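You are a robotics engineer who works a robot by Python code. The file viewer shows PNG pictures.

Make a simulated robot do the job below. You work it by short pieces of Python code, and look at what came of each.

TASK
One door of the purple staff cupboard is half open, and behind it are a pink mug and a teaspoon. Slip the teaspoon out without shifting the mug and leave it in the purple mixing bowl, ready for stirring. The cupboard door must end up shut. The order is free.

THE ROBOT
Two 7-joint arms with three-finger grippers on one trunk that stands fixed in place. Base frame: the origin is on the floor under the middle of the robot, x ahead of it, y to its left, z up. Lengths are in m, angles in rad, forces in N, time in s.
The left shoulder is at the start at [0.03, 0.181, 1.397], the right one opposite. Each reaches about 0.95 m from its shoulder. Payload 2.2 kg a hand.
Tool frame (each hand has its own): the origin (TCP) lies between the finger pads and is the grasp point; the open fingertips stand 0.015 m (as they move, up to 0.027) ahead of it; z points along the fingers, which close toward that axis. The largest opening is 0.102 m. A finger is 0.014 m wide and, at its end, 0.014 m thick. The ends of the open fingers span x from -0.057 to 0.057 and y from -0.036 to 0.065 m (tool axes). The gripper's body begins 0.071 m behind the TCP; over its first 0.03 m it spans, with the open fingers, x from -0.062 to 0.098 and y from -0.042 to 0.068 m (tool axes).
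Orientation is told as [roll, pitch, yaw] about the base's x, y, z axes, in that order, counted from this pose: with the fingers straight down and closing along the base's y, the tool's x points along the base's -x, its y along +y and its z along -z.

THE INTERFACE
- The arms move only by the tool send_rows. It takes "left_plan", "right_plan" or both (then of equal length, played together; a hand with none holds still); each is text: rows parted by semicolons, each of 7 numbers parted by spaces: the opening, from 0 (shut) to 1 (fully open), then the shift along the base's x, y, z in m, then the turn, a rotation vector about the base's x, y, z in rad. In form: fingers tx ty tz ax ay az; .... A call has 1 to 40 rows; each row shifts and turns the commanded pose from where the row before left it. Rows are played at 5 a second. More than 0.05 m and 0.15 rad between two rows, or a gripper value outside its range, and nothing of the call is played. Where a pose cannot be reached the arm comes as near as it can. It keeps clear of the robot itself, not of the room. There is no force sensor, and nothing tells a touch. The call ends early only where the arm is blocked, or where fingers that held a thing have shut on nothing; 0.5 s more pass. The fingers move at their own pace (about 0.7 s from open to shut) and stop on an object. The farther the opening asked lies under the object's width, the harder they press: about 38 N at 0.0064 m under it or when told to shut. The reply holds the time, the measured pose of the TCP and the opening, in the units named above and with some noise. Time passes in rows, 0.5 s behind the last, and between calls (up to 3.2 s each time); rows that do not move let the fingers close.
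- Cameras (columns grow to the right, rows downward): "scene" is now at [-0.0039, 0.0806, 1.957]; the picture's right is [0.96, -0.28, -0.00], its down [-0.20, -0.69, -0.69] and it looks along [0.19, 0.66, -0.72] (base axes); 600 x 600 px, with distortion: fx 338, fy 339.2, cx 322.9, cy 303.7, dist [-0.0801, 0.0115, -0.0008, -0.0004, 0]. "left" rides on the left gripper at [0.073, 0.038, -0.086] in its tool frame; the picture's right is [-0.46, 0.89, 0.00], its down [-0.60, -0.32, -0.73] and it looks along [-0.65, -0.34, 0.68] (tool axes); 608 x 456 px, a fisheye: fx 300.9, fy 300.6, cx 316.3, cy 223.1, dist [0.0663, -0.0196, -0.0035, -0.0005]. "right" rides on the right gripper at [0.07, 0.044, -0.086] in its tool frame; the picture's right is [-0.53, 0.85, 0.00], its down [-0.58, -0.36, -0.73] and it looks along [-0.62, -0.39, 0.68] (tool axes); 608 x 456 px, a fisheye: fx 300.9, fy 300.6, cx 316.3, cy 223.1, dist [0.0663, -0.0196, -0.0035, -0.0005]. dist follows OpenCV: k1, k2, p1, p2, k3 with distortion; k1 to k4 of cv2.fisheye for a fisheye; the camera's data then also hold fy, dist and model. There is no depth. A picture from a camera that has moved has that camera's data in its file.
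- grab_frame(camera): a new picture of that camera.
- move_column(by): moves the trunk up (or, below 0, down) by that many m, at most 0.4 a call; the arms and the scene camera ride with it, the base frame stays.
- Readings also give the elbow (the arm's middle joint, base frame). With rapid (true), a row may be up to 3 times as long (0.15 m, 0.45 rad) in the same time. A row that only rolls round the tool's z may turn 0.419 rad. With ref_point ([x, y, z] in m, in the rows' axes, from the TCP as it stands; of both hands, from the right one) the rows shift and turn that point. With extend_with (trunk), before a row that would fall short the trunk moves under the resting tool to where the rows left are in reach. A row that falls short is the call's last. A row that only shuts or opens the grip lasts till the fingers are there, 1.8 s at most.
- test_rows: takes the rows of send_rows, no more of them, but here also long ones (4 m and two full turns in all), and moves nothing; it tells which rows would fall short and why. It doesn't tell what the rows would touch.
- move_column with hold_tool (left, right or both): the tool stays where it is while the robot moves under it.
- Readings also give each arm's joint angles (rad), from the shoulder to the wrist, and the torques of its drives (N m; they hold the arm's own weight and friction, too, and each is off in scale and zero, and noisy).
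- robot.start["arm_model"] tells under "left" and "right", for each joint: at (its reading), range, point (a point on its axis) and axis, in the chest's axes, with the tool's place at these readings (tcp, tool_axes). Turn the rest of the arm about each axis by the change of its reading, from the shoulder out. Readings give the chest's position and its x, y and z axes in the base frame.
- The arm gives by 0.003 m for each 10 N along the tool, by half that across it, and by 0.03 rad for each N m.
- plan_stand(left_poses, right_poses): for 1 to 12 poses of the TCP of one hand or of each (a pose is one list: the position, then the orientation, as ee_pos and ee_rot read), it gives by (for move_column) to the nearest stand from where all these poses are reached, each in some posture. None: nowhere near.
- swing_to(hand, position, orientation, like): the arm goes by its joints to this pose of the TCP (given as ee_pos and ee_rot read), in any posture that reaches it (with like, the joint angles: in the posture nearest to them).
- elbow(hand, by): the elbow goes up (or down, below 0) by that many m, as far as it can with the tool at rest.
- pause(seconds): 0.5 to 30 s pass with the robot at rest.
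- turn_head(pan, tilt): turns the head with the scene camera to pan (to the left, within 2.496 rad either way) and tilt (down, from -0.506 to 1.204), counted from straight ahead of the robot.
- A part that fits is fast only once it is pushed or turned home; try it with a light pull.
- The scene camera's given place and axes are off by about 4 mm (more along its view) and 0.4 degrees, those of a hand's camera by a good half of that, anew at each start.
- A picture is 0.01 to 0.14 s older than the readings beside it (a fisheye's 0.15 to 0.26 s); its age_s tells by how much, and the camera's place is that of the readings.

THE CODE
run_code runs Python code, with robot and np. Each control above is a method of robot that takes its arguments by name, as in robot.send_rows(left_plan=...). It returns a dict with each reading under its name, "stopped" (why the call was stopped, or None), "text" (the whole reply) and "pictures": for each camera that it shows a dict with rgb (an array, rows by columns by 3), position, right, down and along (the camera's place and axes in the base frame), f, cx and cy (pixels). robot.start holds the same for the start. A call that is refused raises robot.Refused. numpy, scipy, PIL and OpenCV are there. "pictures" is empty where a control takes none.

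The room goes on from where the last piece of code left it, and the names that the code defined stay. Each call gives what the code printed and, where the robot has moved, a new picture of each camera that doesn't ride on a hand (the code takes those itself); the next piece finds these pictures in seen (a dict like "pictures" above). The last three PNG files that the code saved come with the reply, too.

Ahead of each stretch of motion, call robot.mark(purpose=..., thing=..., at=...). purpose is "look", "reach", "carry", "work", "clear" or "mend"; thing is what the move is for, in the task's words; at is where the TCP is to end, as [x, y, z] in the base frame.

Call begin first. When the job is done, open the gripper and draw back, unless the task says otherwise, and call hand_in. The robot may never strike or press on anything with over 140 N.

Request:
begin()

```text
The code runs in /workdir/runs/start0.
clock: 0.0
left_ee_pos: [0.3649, 0.4411, 1.6243]
left_ee_rot: [0.002, -0.001, 0.002]
left_gripper_width: 0.0998
left_joint angles: [0.248, 0.059, -0.188, 1.393, -0.347, 1.775, -0.337]
left_joint torques: [-2.62, -10.62, -9.77, -8.75, 0.08, 0.04, 0.1]
left_elbow: [0.0549, 0.3156, 1.7471]
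right_ee_pos: [0.3431, 0.0341, 1.6045]
right_ee_rot: [-0.003, 0.003, 0.001]
right_gripper_width: 0.0996
right_joint angles: [-0.85, 0.112, 0.232, 1.367, -0.23, 1.693, 0.85]
right_joint torques: [-3.3, -10.54, -13.14, -6.33, 0.06, 0.02, 0.02]
right_elbow: [0.1095, -0.2161, 1.7542]
trunk travel left (down, up): [-0.481, 0.059]
chest position: [0.0022, 0.002, 1.3956]
chest axes: [[1.0, 0.0002, -0.0019], [-0.0002, 1.0, -0.0013], [0.0019, 0.0013, 1.0]]
head pan, tilt: [1.29, 0.806]
at 0 s; pictures: scene
```

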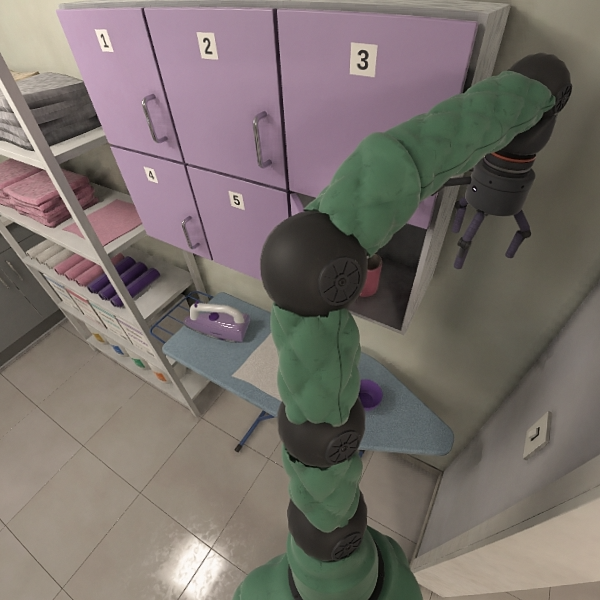

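```python
from PIL import Image
import json
print(robot.start.keys())
for k,v in robot.start.items():
    if k not in('pictures',): print(k, v)
def save(p,name,scale=1):
    im=Image.fromarray(p['rgb'])
    if scale!=1: im=im.resize((int(im.width*scale),int(im.height*scale)),Image.LANCZOS)
    im.save(name)
P={}
for c in ['scene','left','right']:
    r=robot.grab_frame(camera=c)
    p=r['pictures'][c]; P[c+'0']=p
    print({k:v for k,v in p.items() if k!='rgb'})
    save(p,c+'0.png',2)
```

```text
dict_keys(['stopped', 'text', 'clock', 'left_ee_pos', 'left_ee_rot', 'left_gripper_width', 'left_joint angles', 'left_joint torques', 'left_elbow', 'right_ee_pos', 'right_ee_rot', 'right_gripper_width', 'right_joint angles', 'right_joint torques', 'right_elbow', 'trunk travel left (down, up)', 'chest position', 'chest axes', 'head pan, tilt', 'pictures', 'arm_model'])
stopped None
text clock: 0.0
left_ee_pos: [0.3649, 0.4411, 1.6243]
left_ee_rot: [0.002, -0.001, 0.002]
left_gripper_width: 0.0998
left_joint angles: [0.248, 0.059, -0.188, 1.393, -0.347, 1.775, -0.337]
left_joint torques: [-2.62, -10.62, -9.77, -8.75, 0.08, 0.04, 0.1]
left_elbow: [0.0549, 0.3156, 1.7471]
right_ee_pos: [0.3431, 0.0341, 1.6045]
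right_ee_rot: [-0.003, 0.003, 0.001]
right_gripper_width: 0.0996
right_joint angles: [-0.85, 0.112, 0.232, 1.367, -0.23, 1.693, 0.85]
right_joint torques: [-3.3, -10.54, -13.14, -6.33, 0.06, 0.02, 0.02]
right_elbow: [0.1095, -0.2161, 1.7542]
trunk travel left (down, up): [-0.481, 0.059]
chest position: [0.0022, 0.002, 1.3956]
chest axes: [[1.0, 0.0002, -0.0019], [-0.0002, 1.0, -0.0013], [0.0019, 0.0013, 1.0]]
head pan, tilt: [1.29, 0.806]
clock 0.0
left_ee_pos [0.3649, 0.4411, 1.6243]
left_ee_rot [0.002, -0.001, 0.002]
left_gripper_width 0.0998
left_joint angles [0.248, 0.059, -0.188, 1.393, -0.347, 1.775, -0.337]
left_joint torques [-2.62, -10.62, -9.77, -8.75, 0.08, 0.04, 0.1]
left_elbow [0.0549, 0.3156, 1.7471]
right_ee_pos [0.3431, 0.0341, 1.6045]
right_ee_rot [-0.003, 0.003, 0.001]
right_gripper_width 0.0996
right_joint angles [-0.85, 0.112, 0.232, 1.367, -0.23, 1.693, 0.85]
right_joint torques [-3.3, -10.54, -13.14, -6.33, 0.06, 0.02, 0.02]
right_elbow [0.1095, -0.2161, 1.7542]
trunk travel left (down, up) [-0.481, 0.059]
chest position [0.0022, 0.002, 1.3956]
chest axes [[1.0, 0.0002, -0.0019], [-0.0002, 1.0, -0.0013], [0.0019, 0.0013, 1.0]]
head pan, tilt [1.29, 0.806]
arm_model {'left': {'at': [0.24853, 0.05882, -0.18867, 1.39207, -0.34697, 1.77448, -0.33632], 'range': [[-2.25147, 2.25147], [-1.46608, 2.05949], [-0.45379, 1.65806], [0.03491, 2.56563], [-2.86234, 2.86234], [-2.00713, 2.00713], [-3.00197, 3.00197]], 'point': [[0.0277, 0.1222, -0.1558], [0.0274, 0.1795, 0.0016], [0.0377, 0.2459, 0.1764], [0.0504, 0.3141, 0.3543], [0.1412, 0.3596, 0.4122], [0.3581, 0.4358, 0.461], [0.3584, 0.4359, 0.391]], 'axis': [[-0.0018, 0.3417, 0.9398], [-0.2453, 0.911, -0.3317], [-0.2453, 0.911, -0.3317], [-0.2453, 0.911, -0.3317], [-0.9231, -0.324, -0.2073], [-0.3314, 0.9435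, 0.001], [-0.0046, -0.0027, 1.0]], 'slides': [False, False, False, False, False, False, False], 'tcp': [0.3592, 0.4364, 0.2325], 'tool_axes': [[-1.0, -0.0015, -0.0046], [-0.0015, 1.0, 0.0027], [0.0046, 0.0027, -1.0]]}, 'right': {'at': [-0.8491, 0.1117, 0.23283, 1.36712, -0.23073, 1.69332, 0.85085], 'range': [[-2.25147, 2.25147], [-1.46608, 2.05949], [-0.45379, 1.65806], [0.03491, 2.56563], [-2.86234, 2.86234], [-2.00713, 2.00713], [-3.00197, 3.00197]], 'point': [[0.0277, -0.1254, -0.1561], [0.0274, -0.183, 0.0012], [0.0408, -0.2324, 0.1812], [0.1059, -0.2188, 0.3603], [0.1816, -0.1455, 0.4109], [0.3353, 0.0299, 0.4403], [0.3355, 0.03, 0.3703]], 'axis': [[0.0018, 0.3441, -0.9389], [-0.7511, 0.6203, 0.2259], [-0.7511, 0.6203, 0.2259], [-0.7511, 0.6203, 0.2259], [0.6539, 0.7462, 0.1252], [-0.752, 0.6591, -0.001], [0.0028, 0.0017, -1.0]], 'slides': [False, False, False, False, False, False, False], 'tcp': [0.3359, 0.0303, 0.2118], 'tool_axes': [[-1.0, -0.0003, -0.0028], [-0.0003, 1.0, 0.0017], [0.0028, 0.0017, -1.0]]}}
{'position': array([-0.0039,  0.0806,  1.957 ]), 'right': array([ 0.961 , -0.2767, -0.0015]), 'down': array([-0.2009, -0.6943, -0.6911]), 'along': array([ 0.1902,  0.6644, -0.7228]), 'f': 338.0, 'cx': 322.9, 'cy': 303.7, 'fy': 339.2, 'dist': array([-0.0801,  0.0115, -0.0008, -0.0004,  0.    ]), 'model': 'radial', 'age_s': 0.105}
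{'position': array([0.2935, 0.4771, 1.7091]), 'right': array([0.4635, 0.886 , 0.0013]), 'down': array([ 0.6032, -0.3166,  0.7321]), 'along': array([ 0.6491, -0.3385, -0.6812]), 'f': 300.9, 'cx': 316.3, 'cy': 223.1, 'fy': 300.6, 'dist': array([ 0.0663, -0.0196, -0.0035, -0.0005]), 'model': 'fisheye', 'age_s': 0.238}
{'position': array([0.2737, 0.0791, 1.6906]), 'right': array([5.343e-01, 8.453e-01, 5.000e-04]), 'down': array([ 0.5769, -0.3651,  0.7307]), 'along': array([ 0.6178, -0.3901, -0.6827]), 'f': 300.9, 'cx': 316.3, 'cy': 223.1, 'fy': 300.6, 'dist': array([ 0.0663, -0.0196, -0.0035, -0.0005]), 'model': 'fisheye', 'age_s': 0.192}
at 0 s; pictures: scene0.png, left0.png, right0.png
```

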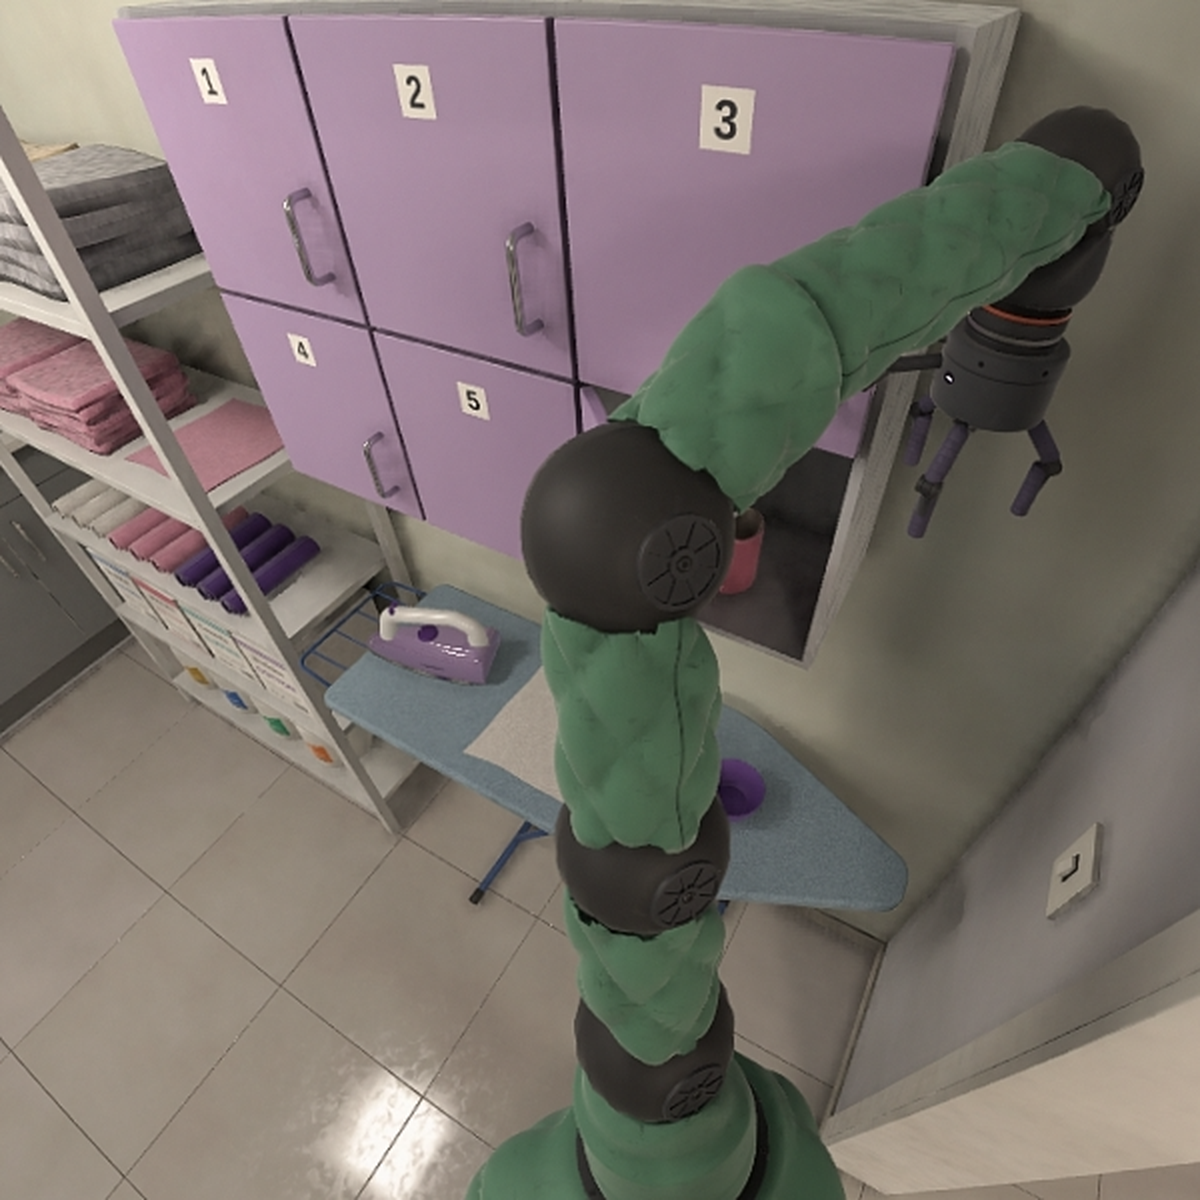

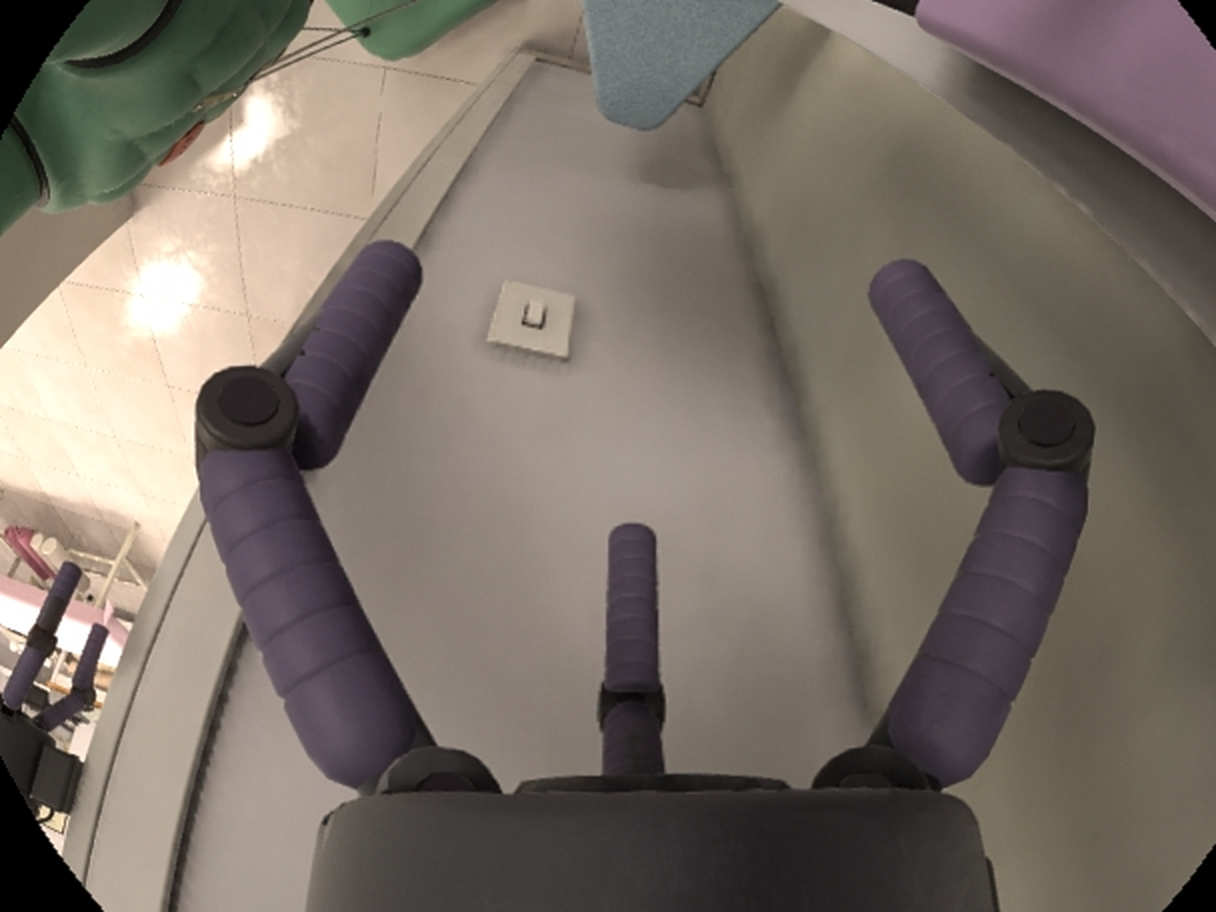

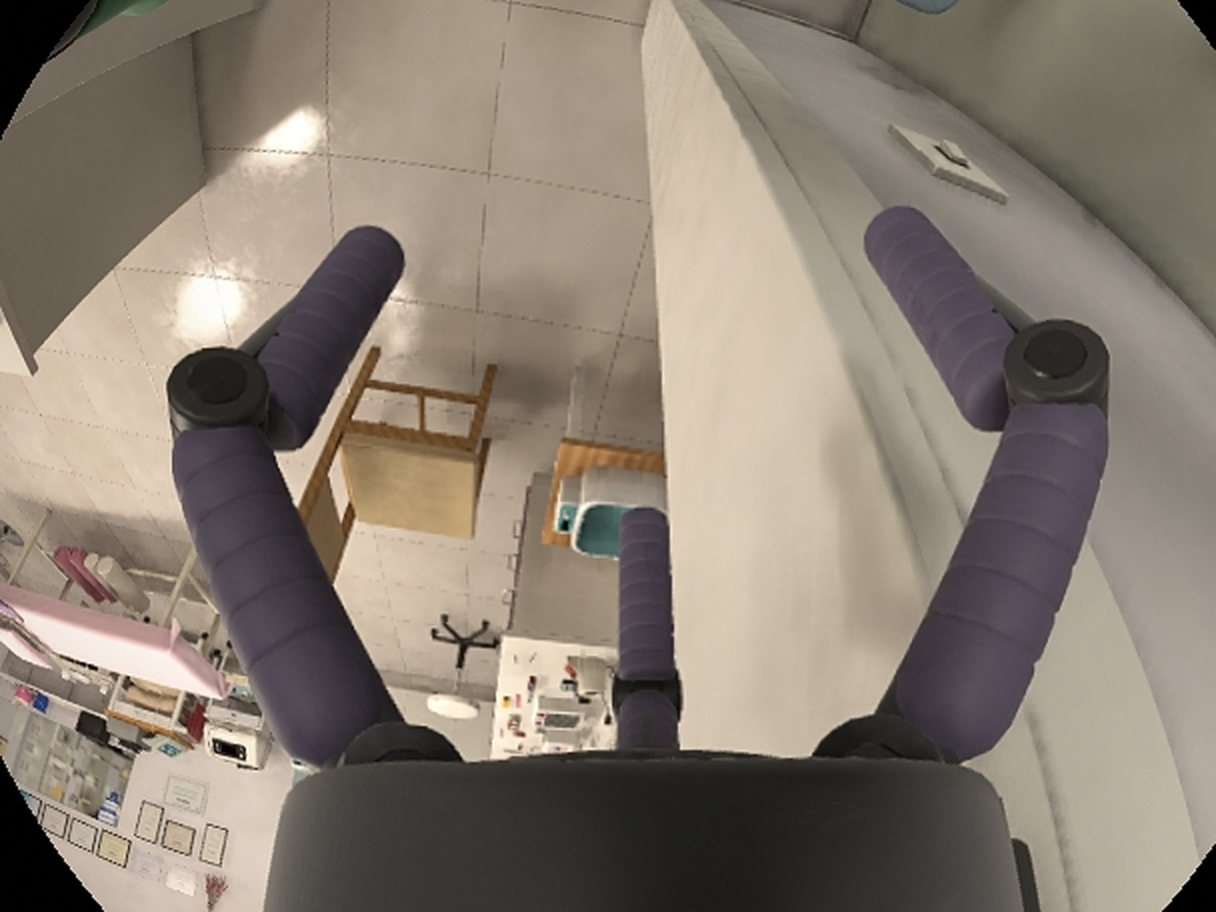

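```python
import cv2
from scipy.spatial.transform import Rotation as Rot
from scipy.optimize import least_squares
np.set_printoptions(precision=4,suppress=True,linewidth=150)
def K(p): return np.array([[p['f'],0,p['cx']],[0,p.get('fy',p['f']),p['cy']],[0,0,1.]])
def RC(p): return np.stack([p['right'],p['down'],p['along']],1)
def ray(p,u,v):
    pt=np.array([[[u,v]]],float)
    if p['model']=='fisheye':
        x=(u-p['cx'])/p['f']; y=(v-p['cy'])/p['fy']; td=np.hypot(x,y); k=p['dist']; t=td
        for i in range(30):
            f=t*(1+k[0]*t**2+k[1]*t**4+k[2]*t**6+k[3]*t**8)-td
            t-=f/(1+3*k[0]*t**2+5*k[1]*t**4+7*k[2]*t**6+9*k[3]*t**8)
        d=np.array([np.sin(t)*x/max(td,1e-9),np.sin(t)*y/max(td,1e-9),np.cos(t)])
    else:
        n=cv2.undistortPointsIter(pt,K(p),np.array(p['dist']),None,None,(3,100,1e-9))[0,0]
        d=np.array([n[0],n[1],1.])
    d=RC(p)@d
    return d/np.linalg.norm(d)
def proj(p,X):
    X=np.atleast_2d(np.array(X,float)); c=(X-p['position'])@RC(p)
    if p['model']=='fisheye':
        r=np.hypot(c[:,0],c[:,1]); t=np.arctan2(r,c[:,2]); k=p['dist']
        td=t*(1+k[0]*t**2+k[1]*t**4+k[2]*t**6+k[3]*t**8)
        return np.stack([p['cx']+p['f']*td*c[:,0]/r,p['cy']+p['fy']*td*c[:,1]/r],1)
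    return cv2.projectPoints(c,np.zeros(3),np.zeros(3),K(p),np.array(p['dist']))[0][:,0]
def hit(p,u,v,ax,val):
    d=ray(p,u,v); t=(val-p['position'][ax])/d[ax]; return p['position']+t*d
def tri(obs):
    A=np.zeros((3,3));b=np.zeros(3)
    for p,u,v in obs:
        d=ray(p,u,v);M=np.eye(3)-np.outer(d,d);A+=M;b+=M@p['position']
    X=np.linalg.solve(A,b)
    return X,[np.round(proj(p,X)[0]-[u,v],1) for p,u,v in obs]
def crop(p,box,name,s=4,gamma=1,grid=True):
    from PIL import ImageDraw
    a=p['rgb'][box[1]:box[3],box[0]:box[2]]
    a=(255*(a/255.)**gamma).astype(np.uint8)
    im=Image.fromarray(a).resize((a.shape[1]*s,a.shape[0]*s),Image.BICUBIC)
    d=ImageDraw.Draw(im)
    st=10 if s>=6 else 20 if s>=3 else 50
    if grid:
        for x in range(-(-box[0]//st)*st,box[2],st):
            X=(x-box[0]+.5)*s; d.line([X,0,X,8],fill='yellow'); d.text((X+2,8),str(x),fill='yellow')
        for y in range(-(-box[1]//st)*st,box[3],st):
            Y=(y-box[1]+.5)*s; d.line([0,Y,8,Y],fill='yellow'); d.text((10,Y-5),str(y),fill='yellow')
    im.save(name); return im
s=P['scene0'];l=P['left0'];r_=P['right0']
print('floor corner',hit(s,443,471,2,0), hit(s,415,557,2,0),hit(s,410,570,2,0))
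for uv in [(142,494),(84,445),(62,589),(36,403)]: print(hit(s,*uv,2,0))
print('switch',tri([(s,536,434),(l,267,157),(r_,475,77)]))
print('board tip',tri([(s,452,446),(l,316,64)]))
for uv in [(57,9),(476,21),(110,146),(427,229),(147,234),(403,333),(290,191),(275,9),(510,4)]: print(uv,hit(s,*uv,1,0.6))
crop(s,(270,150,470,350),'a.png',6,0.7)
```

```text
floor corner [0.7976 0.4616 0.    ] [0.472  0.1382 0.    ] [ 0.4266  0.0967 -0.    ]
[-0.8158  0.791  -0.    ]
[-1.1783  1.1577  0.    ]
[-1.1786  0.4405  0.    ]
[-1.5552  1.5357  0.    ]
switch (array([0.5508, 0.2305, 1.2066]), [array([-0.4,  0.9]), array([-0.4, -0.7]), array([1.5, 1.5])])
board tip (array([0.5243, 0.3566, 0.8481]), [array([2. , 0.1]), array([-0. , -2.2])])
(57, 9) [-0.1541  0.6     1.9388]
(476, 21) [0.3744 0.6    1.9096]
(110, 146) [-0.1559  0.6     1.7884]
(427, 229) [0.3749 0.6    1.5534]
(147, 234) [-0.1557  0.6     1.6444]
(403, 333) [0.3839 0.6    1.201 ]
(290, 191) [0.0878 0.6    1.6811]
(275, 9) [0.0853 0.6    1.9244]
(510, 4) [0.4259 0.6    1.931 ]
at 0 s; pictures: a.png
```

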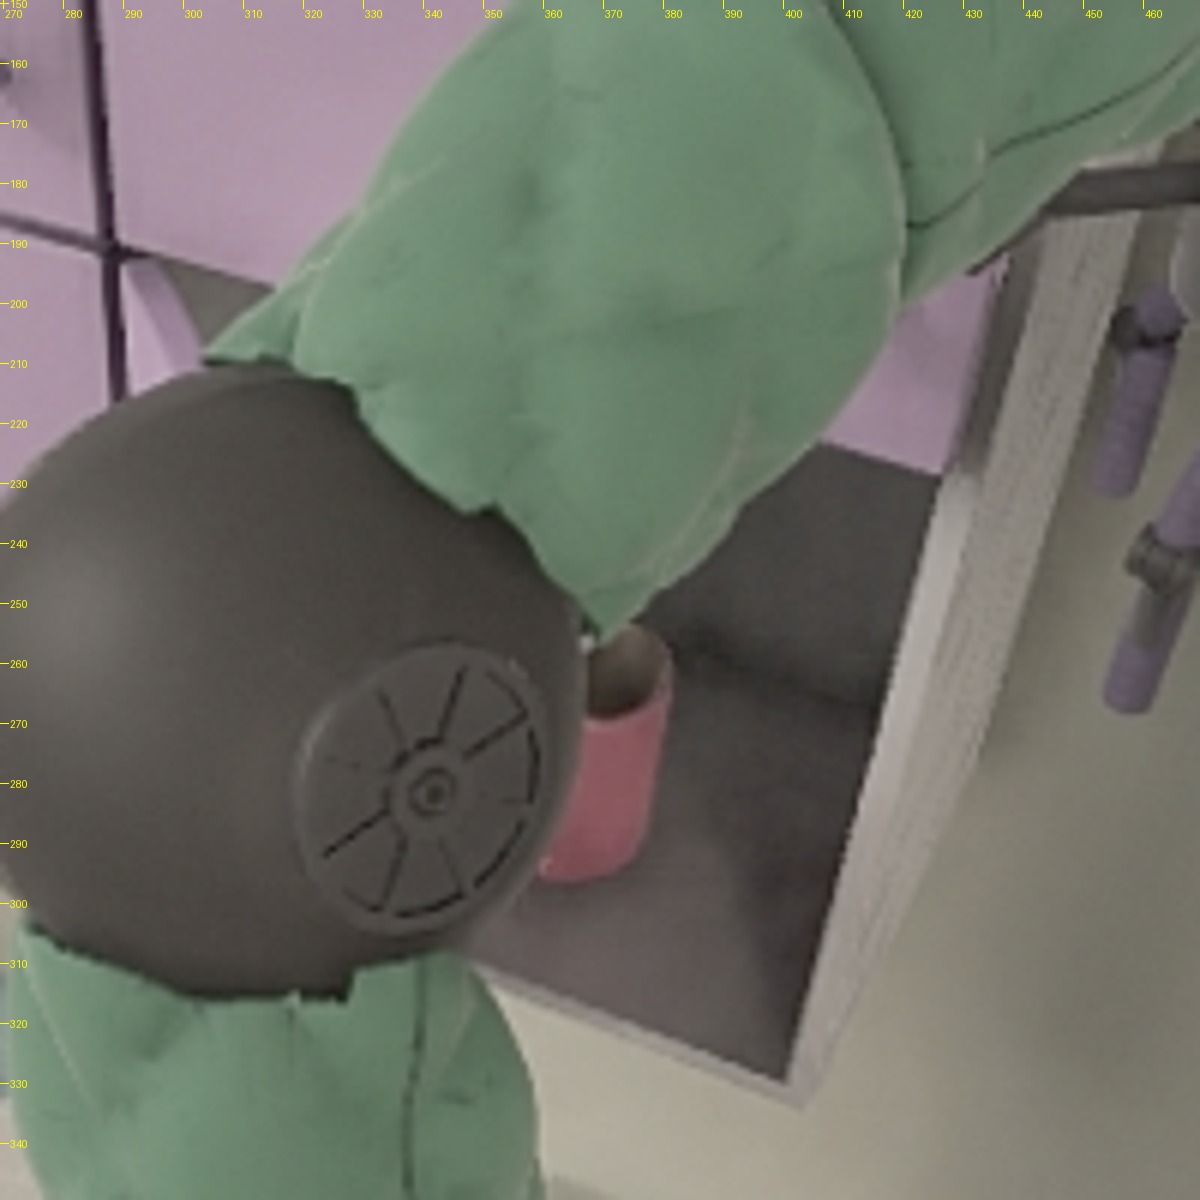

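```python
def hdir(p,a,b):
    n=np.cross(ray(p,*a),ray(p,*b)); d=np.cross(n,[0,0,1]); d/=np.linalg.norm(d); return np.degrees(np.arctan2(d[1],d[0]))
print(hdir(s,(110,145),(427,229)),hdir(s,(147,234),(403,333)),hdir(s,(142,494),(36,403)),hdir(s,(142,494),(62,589)))
print(tri([(s,426.5,229),(l,459,12)]))
crop(l,(368,0,608,160),'a.png',5,0.8)
crop(s,(40,0,320,300),'b.png',4,1)
crop(s,(330,320,480,480),'c.png',7,0.8)
```

```text
135.41280188072764 135.704419769452 -45.20554614183508 44.01154618278674
(array([0.3154, 0.5114, 1.6204]), [array([2.9, 0.5]), array([  4.5, -16.3])])
at 0 s; pictures: a.png, b.png, c.png
```

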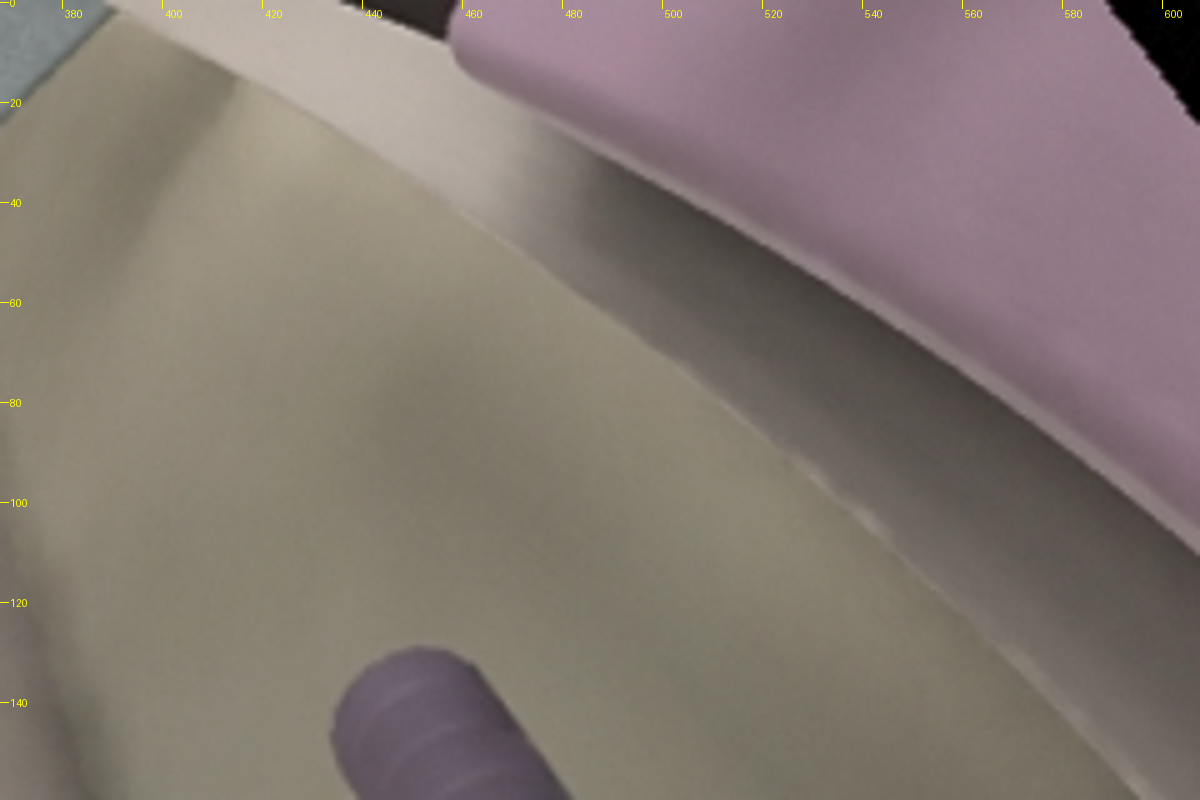

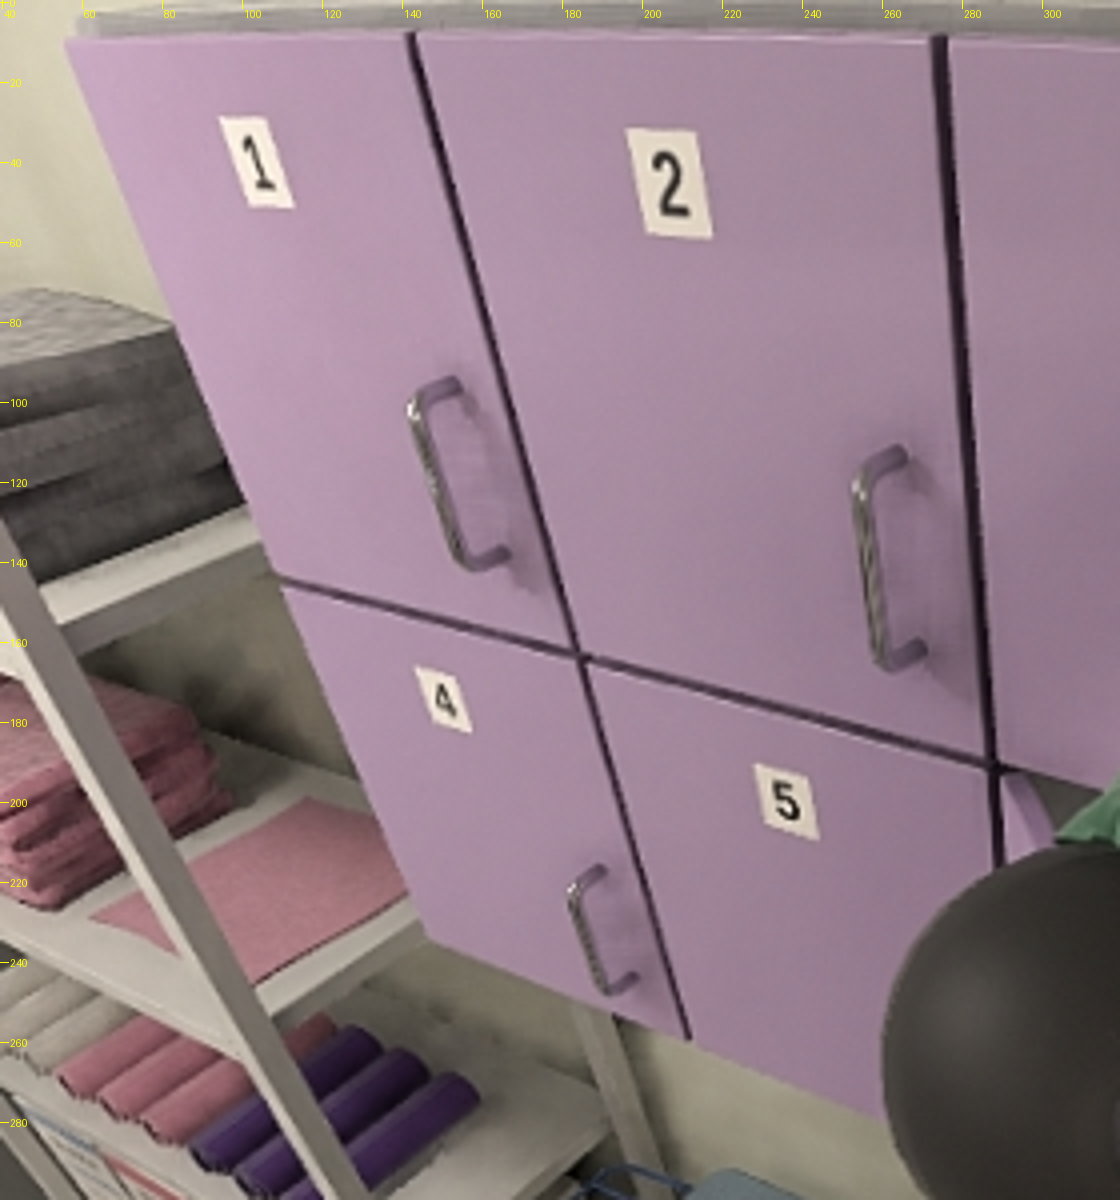

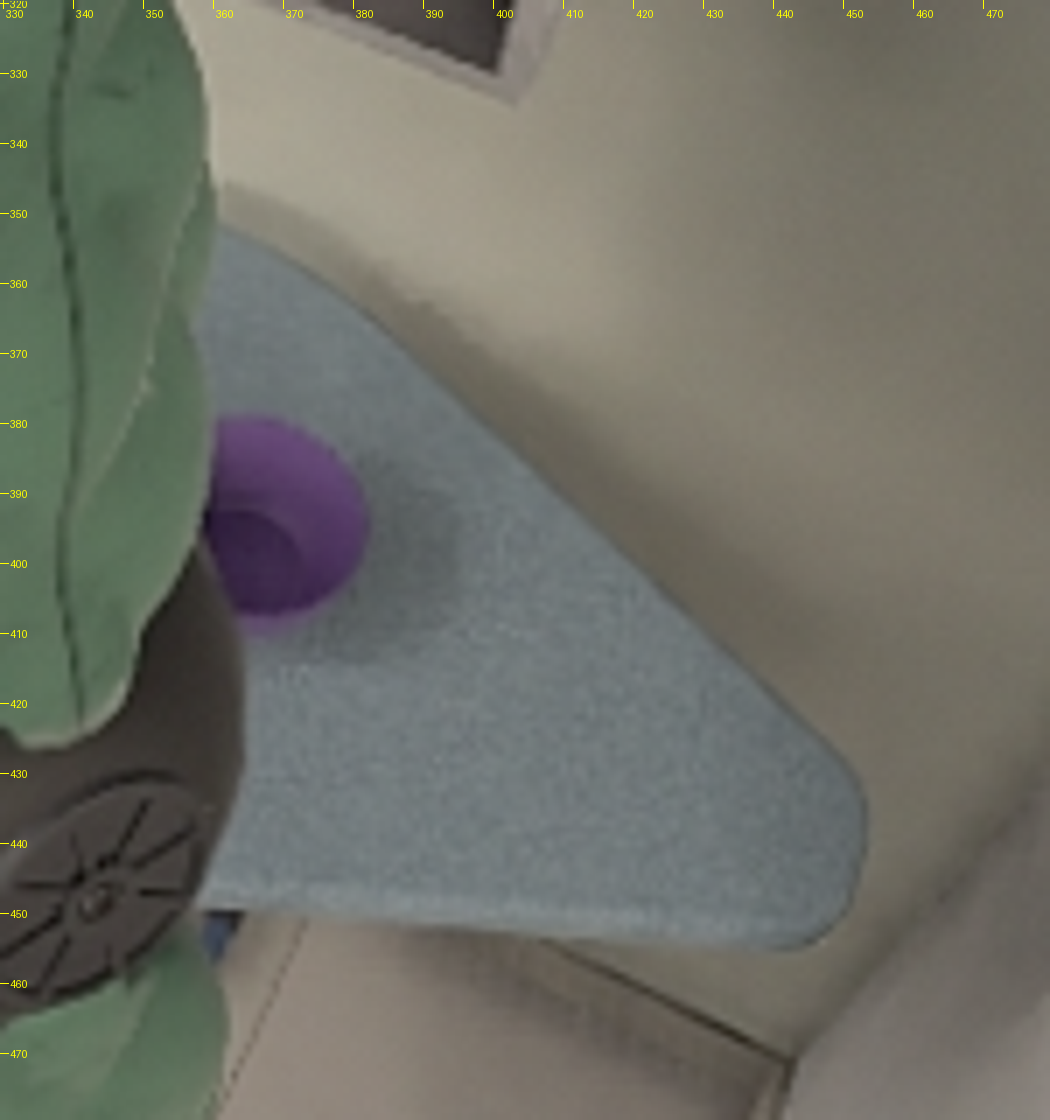

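```python
ang=np.radians(-45.0)
T=np.array([np.cos(ang),np.sin(ang),0]);N=np.array([-np.sin(ang),np.cos(ang),0]);Z=np.array([0,0,1.])
W=np.stack([T,N,Z],1)
def toR(X): return np.array(X)@W
def toB(X): return W@np.array(X,float)
def hitR(p,u,v,ax,val):
    d=toR(ray(p,u,v));o=toR(p['position']);return o+(val-o[ax])/d[ax]*d
def az(p,u,v):
    d=toR(ray(p,u,v));return round(np.degrees(np.arctan2(d[0],d[1])),2),round(np.degrees(np.arcsin(d[2])),2)
print(toR(s['position']),toR(l['position']),toR(r_['position']))
print('door3 edge scene',az(s,426.5,228.5),az(s,476,22))
print('door3 edge left',az(l,458,12),az(l,500,36),az(l,560,73),az(l,605,108))
print('carcass edge left',az(l,390,2),az(l,460,42),az(l,540,103),az(l,595,159))
print('carcass scene',az(s,403,334),az(s,432,232),az(s,487,20),az(s,510,4))
for b in (0.58,0.6,0.62):
    print(b)
    for uv in [(57,9),(476,21),(110,145),(426.5,229),(146,234),(403,334),(288,191),(185,164),(212,259),(275,9)]: print(uv,hitR(s,*uv,1,b))
print('wall',toR(hit(s,443,471,2,0)),hitR(s,510,4,1,0.89))
print('bowl',hitR(s,365,394,2,0.9), 'switch',toR([0.5508,0.2305,1.2]), toR(hit(s,410,570,2,0)))
for k in ['left_ee_pos','left_elbow','right_ee_pos','right_elbow']: print(k,toR(robot.start[k]))
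print(toR([0.03,0.181,1.397]))
```

```text
[-0.0598  0.0542  1.957 ] [-0.1298  0.5449  1.7091] [0.1376 0.2495 1.6906]
door3 edge scene (np.float64(-9.01), np.float64(-32.06)) (np.float64(-8.9), np.float64(-4.32))
door3 edge left (np.float64(-5.18), np.float64(-65.37)) (np.float64(-3.96), np.float64(-57.45)) (np.float64(-3.84), np.float64(-45.97)) (np.float64(-3.67), np.float64(-36.81))
carcass edge left (np.float64(5.77), np.float64(-76.34)) (np.float64(5.11), np.float64(-62.76)) (np.float64(5.16), np.float64(-45.92)) (np.float64(5.47), np.float64(-33.01))
carcass scene (np.float64(-8.19), np.float64(-49.55)) (np.float64(-7.86), np.float64(-32.42)) (np.float64(-7.62), np.float64(-4.01)) (np.float64(-5.39), np.float64(-2.21))
0.58
(57, 9) [-1.0134  0.58    1.9204]
(476, 21) [-0.1424  0.58    1.9178]
(110, 145) [-1.0186  0.58    1.6189]
(426.5, 229) [-0.1429  0.58    1.6226]
(146, 234) [-1.0259  0.58    1.3227]
(403, 334) [-0.1354  0.58    1.334 ]
(288, 191) [-0.4327  0.58    1.62  ]
(185, 164) [-0.7269  0.58    1.619 ]
(212, 259) [-0.7282  0.58    1.3295]
(275, 9) [-0.4315  0.58    1.9172]
0.6
(57, 9) [-1.0497  0.6     1.919 ]
(476, 21) [-0.1455  0.6     1.9163]
(110, 145) [-1.0551  0.6     1.606 ]
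(426.5, 229) [-0.1461  0.6     1.6099]
(146, 234) [-1.0626  0.6     1.2985]
(403, 334) [-0.1383  0.6     1.3103]
(288, 191) [-0.4469  0.6     1.6072]
(185, 164) [-0.7523  0.6     1.6061]
(212, 259) [-0.7537  0.6     1.3056]
(275, 9) [-0.4456  0.6     1.9157]
0.62
(57, 9) [-1.086   0.62    1.9177]
(476, 21) [-0.1487  0.62    1.9148]
(110, 145) [-1.0916  0.62    1.5931]
(426.5, 229) [-0.1492  0.62    1.5972]
(146, 234) [-1.0994  0.62    1.2744]
(403, 334) [-0.1412  0.62    1.2866]
(288, 191) [-0.4611  0.62    1.5944]
(185, 164) [-0.7777  0.62    1.5933]
(212, 259) [-0.7791  0.62    1.2817]
(275, 9) [-0.4598  0.62    1.9141]
wall [0.2376 0.8904 0.    ] [-0.1387  0.89    1.9246]
bowl [-0.2132  0.6304  0.9   ] switch [0.2265 0.5525 1.2   ] [ 0.2332  0.3701 -0.    ]
left_ee_pos [-0.0539  0.5699  1.6243]
left_elbow [-0.1843  0.262   1.7471]
right_ee_pos [0.2185 0.2667 1.6045]
right_elbow [ 0.2302 -0.0754  1.7542]
[-0.1068  0.1492  1.397 ]
at 0 s; pictures: none, as the robot has not moved
```

```python
print(hitR(s,293,193,2,1.615),hitR(s,300,208,2,1.615))
robot.mark(purpose='look',thing='pink mug and teaspoon',at=robot.start['left_ee_pos'])
st=robot.turn_head(pan=0.5,tilt=0.8)
print(st['text'])
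s1=robot.grab_frame(camera='scene')['pictures']['scene'];P['s1']=s1
print(toR(s1['position']))
save(s1,'a.png',2)
```

```text
[-0.4245  0.5856  1.615 ] [-0.3806  0.542   1.615 ]
clock: 1.5
left_ee_pos: [0.3651, 0.4411, 1.6245]
left_ee_rot: [0.002, -0.001, 0.002]
left_gripper_width: 0.0998
left_joint angles: [0.25, 0.061, -0.188, 1.389, -0.346, 1.777, -0.337]
left_joint torques: [-2.83, -10.5, -9.67, -8.78, 0.08, 0.05, 0.12]
left_elbow: [0.0549, 0.3156, 1.7471]
right_ee_pos: [0.3432, 0.034, 1.6041]
right_ee_rot: [-0.003, 0.003, 0.001]
right_gripper_width: 0.0996
right_joint angles: [-0.848, 0.112, 0.234, 1.367, -0.23, 1.693, 0.85]
right_joint torques: [-3.31, -10.67, -13.22, -6.45, 0.04, 0.02, 0.03]
right_elbow: [0.1112, -0.216, 1.7574]
trunk travel left (down, up): [-0.481, 0.059]
chest position: [0.0023, 0.002, 1.3956]
chest axes: [[1.0, 0.0, -0.0019], [0.0, 1.0, -0.0013], [0.0019, 0.0013, 1.0]]
head pan, tilt: [0.501, 0.798]
[0.0025 0.0615 1.9576]
at 2 s; pictures: scene, a.png
```

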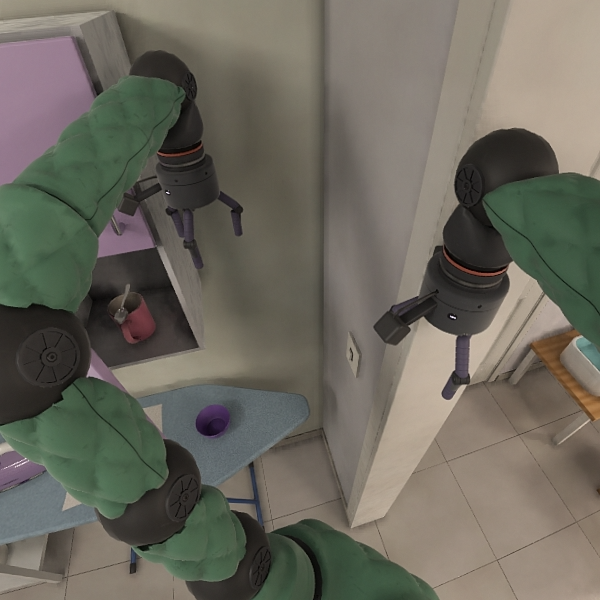

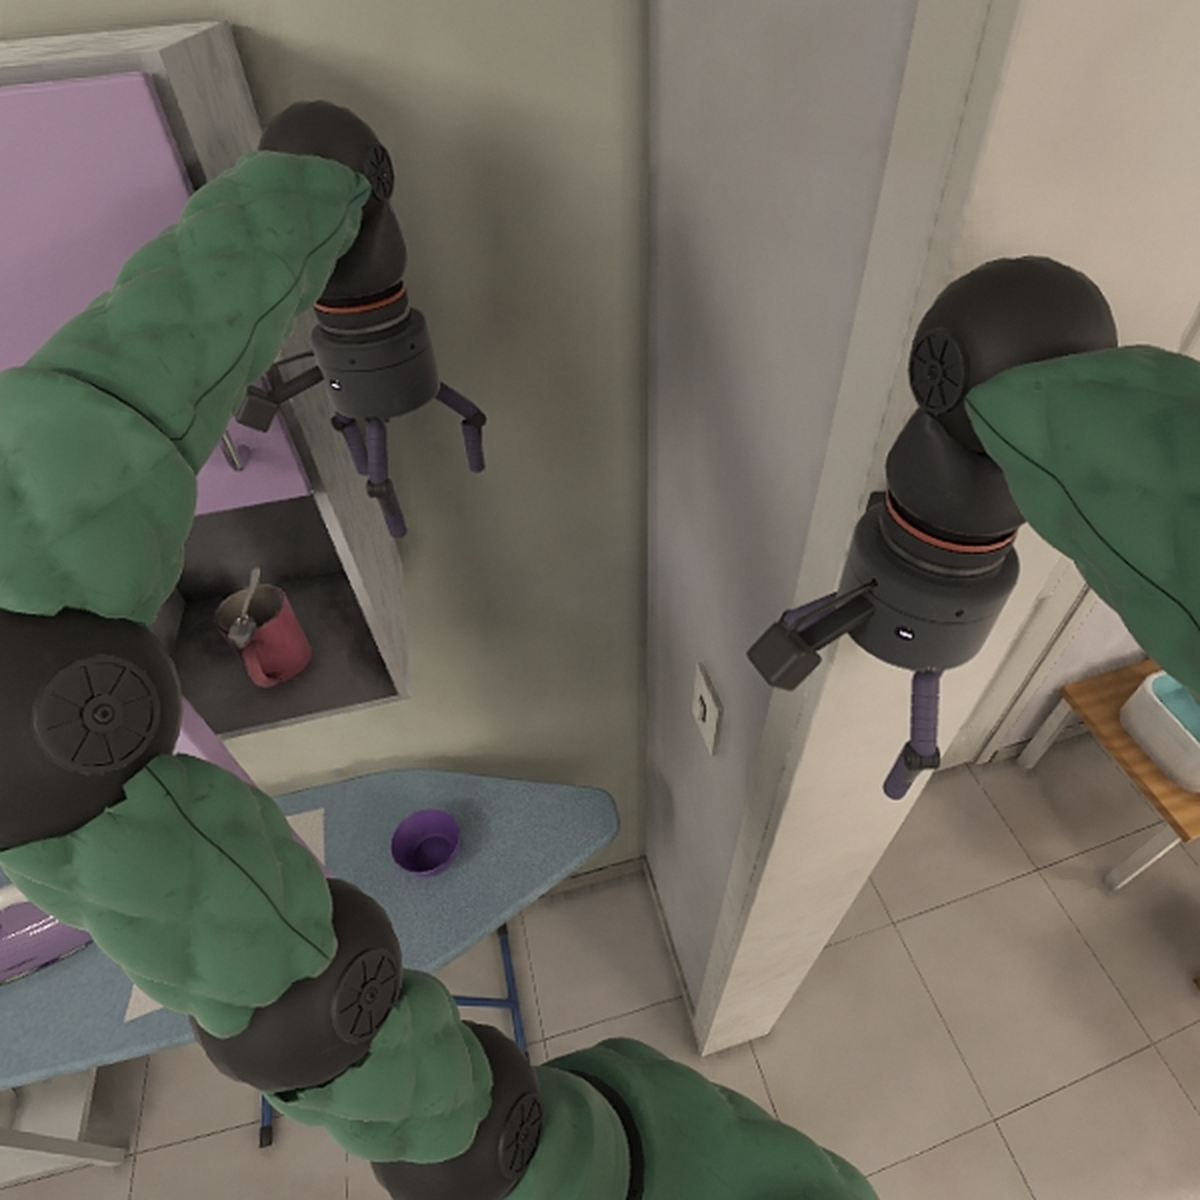

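```python
def avg(cam,n=6):
    ps=[robot.grab_frame(camera=cam)['pictures'][cam] for i in range(n)]
    p=dict(ps[-1]); p['rgb']=np.mean([q['rgb'].astype(float) for q in ps],0).round().astype(np.uint8)
    for k in('position','right','down','along'): p[k]=np.mean([q[k] for q in ps],0)
    return p
s1=avg('scene',4)
crop(s1,(80,260,180,360),'a.png',11,0.7)
crop(s1,(60,200,260,460),'b.png',5,0.8)
```

```text
at 2 s; pictures: a.png, b.png
```

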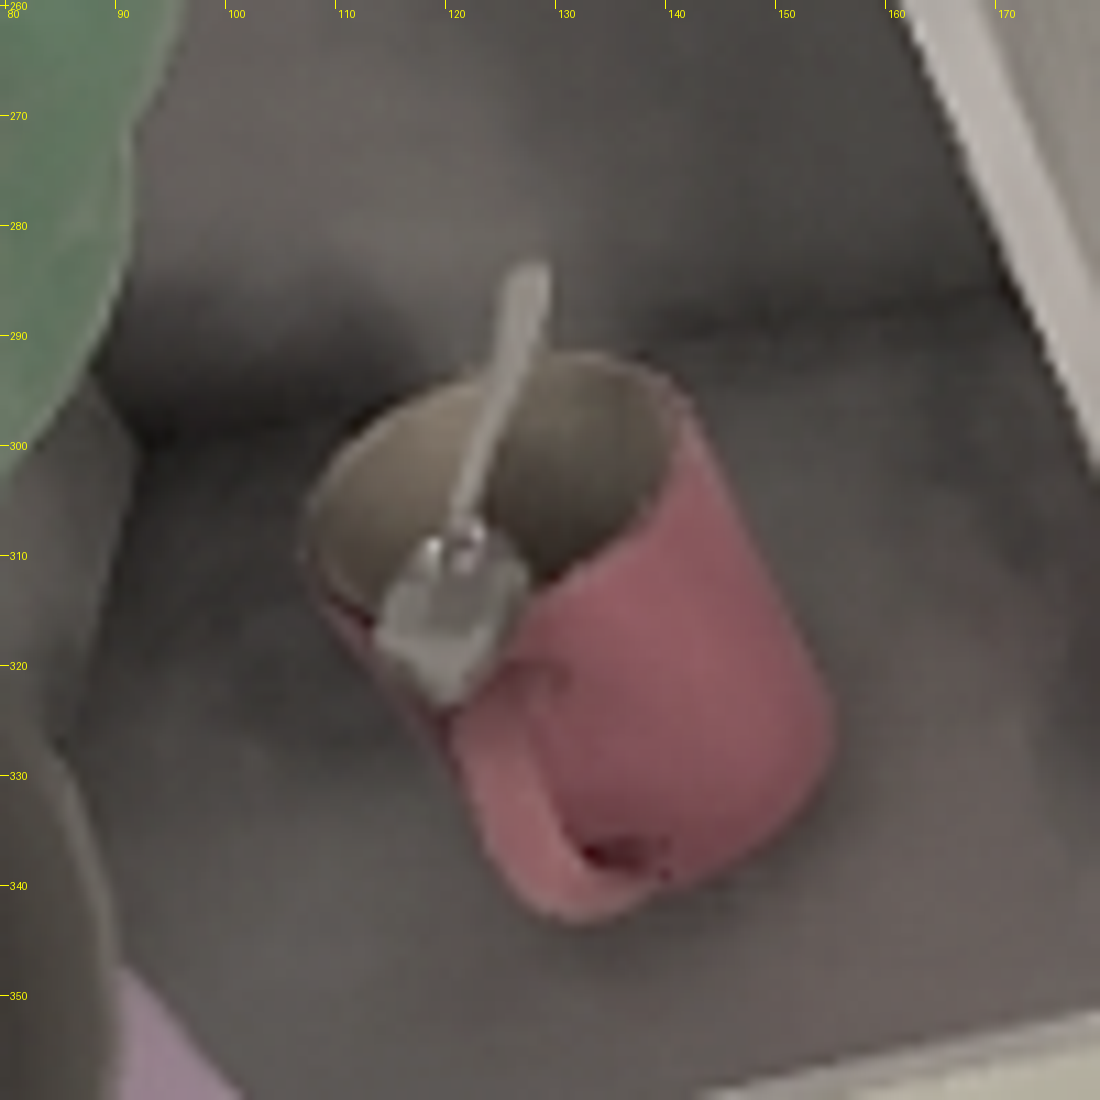

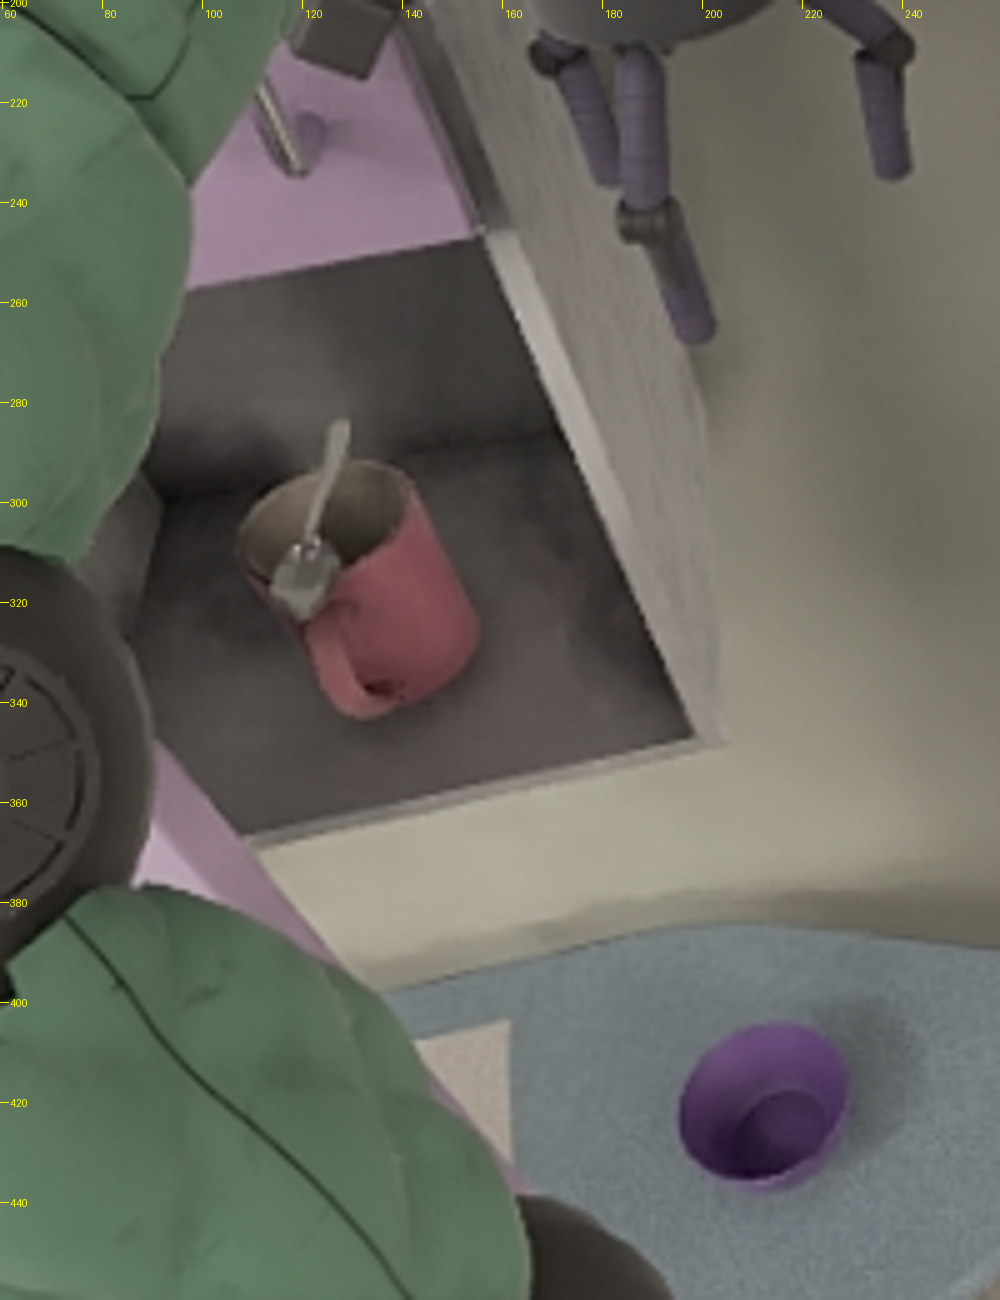

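```python
def triR(obs):
    X,e=tri(obs); return toR(X),e
print('door3 corner',triR([(s,426.3,228.5),(s1,154.5,247)]))
print('door3 top',triR([(s,476,21),(s1,70.5,36)]))
print('floor front right inner',triR([(s,400.7,329.8),(s1,198.3,346.8)]))
print('floor corner',triR([(s,443,471),(s1,321.5,428.5)]))
print('bowl',triR([(s,365.5,393.5),(s1,212.3,419.7)]))
for z in (1.32,1.33,1.34):
    print(z,'front',hitR(s1,198.3,346.8,2,z),hitR(s1,108,366.5,2,z),'back',hitR(s1,92,300,2,z),hitR(s1,170,286,2,z))
for z in (1.41,1.42,1.43):
    print(z,'spoon tip',hitR(s1,119.5,323,2,z),'neck',hitR(s1,121.5,306,2,z),'end',hitR(s1,127.7,283.5,2,z))
    rim=np.array([hitR(s1,u,v,2,z)[:2] for u,v in [(107,309),(110,301.5),(118,295.3),(132,291.5),(139,293.5),(141.7,298),(138,306),(131,311.5),(111,315)]])
    f=least_squares(lambda c:np.hypot(*(rim-c[:2]).T)-c[2],[*rim.mean(0),0.04]);print(f.x,f.fun)
base=np.array([hitR(s1,u,v,2,1.33)[:2] for u,v in [(155.3,326),(153,332),(148,336.5),(142,340)]]);print(base)
print('door edge az',az(s1,90.5,347),az(s1,130,395),az(s1,164,438),az(s1,91,363),az(s1,103,378))
for z in (0.87,0.9,0.93):
    rim=np.array([hitR(s1,u,v,2,z)[:2] for u,v in [(195.3,423),(200,411),(214,404),(225,407),(229.5,416),(224,429),(210,435.5),(199,432)]])
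    f=least_squares(lambda c:np.hypot(*(rim-c[:2]).T)-c[2],[*rim.mean(0),0.04]);print(z,f.x,f.fun)
```

```text
door3 corner (array([-0.146 ,  0.5961,  1.6131]), [array([-0. ,  0.1]), array([-0. , -0.1])])
door3 top (array([-0.1434,  0.5863,  1.9171]), [array([-0. ,  0.2]), array([-0.1, -0.2])])
floor front right inner (array([-0.1475,  0.6075,  1.3133]), [array([ 0. , -0.1]), array([0. , 0.1])])
floor corner (array([0.2336, 0.8786, 0.0263]), [array([0. , 0.1]), array([-0. , -0.1])])
bowl (array([-0.2167,  0.6499,  0.872 ]), [array([ 0.1, -0.4]), array([0.1, 0.4])])
1.32 front [-0.146   0.6021  1.32  ] [-0.353   0.6014  1.32  ] back [-0.4305  0.8473  1.32  ] [-0.2171  0.8425  1.32  ]
1.33 front [-0.1437  0.5936  1.33  ] [-0.3474  0.5929  1.33  ] back [-0.4237  0.8349  1.33  ] [-0.2137  0.8302  1.33  ]
1.34 front [-0.1413  0.5852  1.34  ] [-0.3418  0.5844  1.34  ] back [-0.4169  0.8226  1.34  ] [-0.2102  0.818   1.34  ]
1.41 spoon tip [-0.2937  0.6403  1.41  ] neck [-0.2957  0.6946  1.41  ] end [-0.2901  0.7726  1.41  ]
[-0.2902  0.7023  0.0388] [ 0.0002 -0.0005 -0.0013  0.0004  0.0009  0.0008 -0.0009 -0.0013  0.0017]
1.42 spoon tip [-0.2883  0.6297  1.42  ] neck [-0.2903  0.683   1.42  ] end [-0.2848  0.7596  1.42  ]
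[-0.2848  0.6906  0.0381] [ 0.0002 -0.0005 -0.0012  0.0004  0.0009  0.0008 -0.0009 -0.0013  0.0017]
1.43 spoon tip [-0.2829  0.6191  1.43  ] neck [-0.2848  0.6714  1.43  ] end [-0.2794  0.7466  1.43  ]
[-0.2795  0.6789  0.0374] [ 0.0002 -0.0005 -0.0012  0.0004  0.0009  0.0008 -0.0009 -0.0013  0.0016]
[[-0.2462  0.6888]
 [-0.2508  0.6702]
 [-0.262   0.6588]
 [-0.2757  0.6516]]
door edge az (np.float64(-33.63), np.float64(-40.96)) (np.float64(-33.54), np.float64(-49.79)) (np.float64(-33.92), np.float64(-57.84)) (np.float64(-35.3), np.float64(-42.85)) (np.float64(-35.41), np.float64(-45.53))
0.87 [-0.2169  0.6542  0.0579] [-0.0001  0.0003 -0.0005  0.      0.0005 -0.0001 -0.0005  0.0003]
0.9 [-0.2108  0.6378  0.0563] [-0.0001  0.0003 -0.0005  0.      0.0005 -0.0001 -0.0005  0.0003]
0.93 [-0.2048  0.6215  0.0547] [-0.0001  0.0003 -0.0005  0.      0.0005 -0.0001 -0.0004  0.0003]
at 2 s; pictures: none, as the robot has not moved
```

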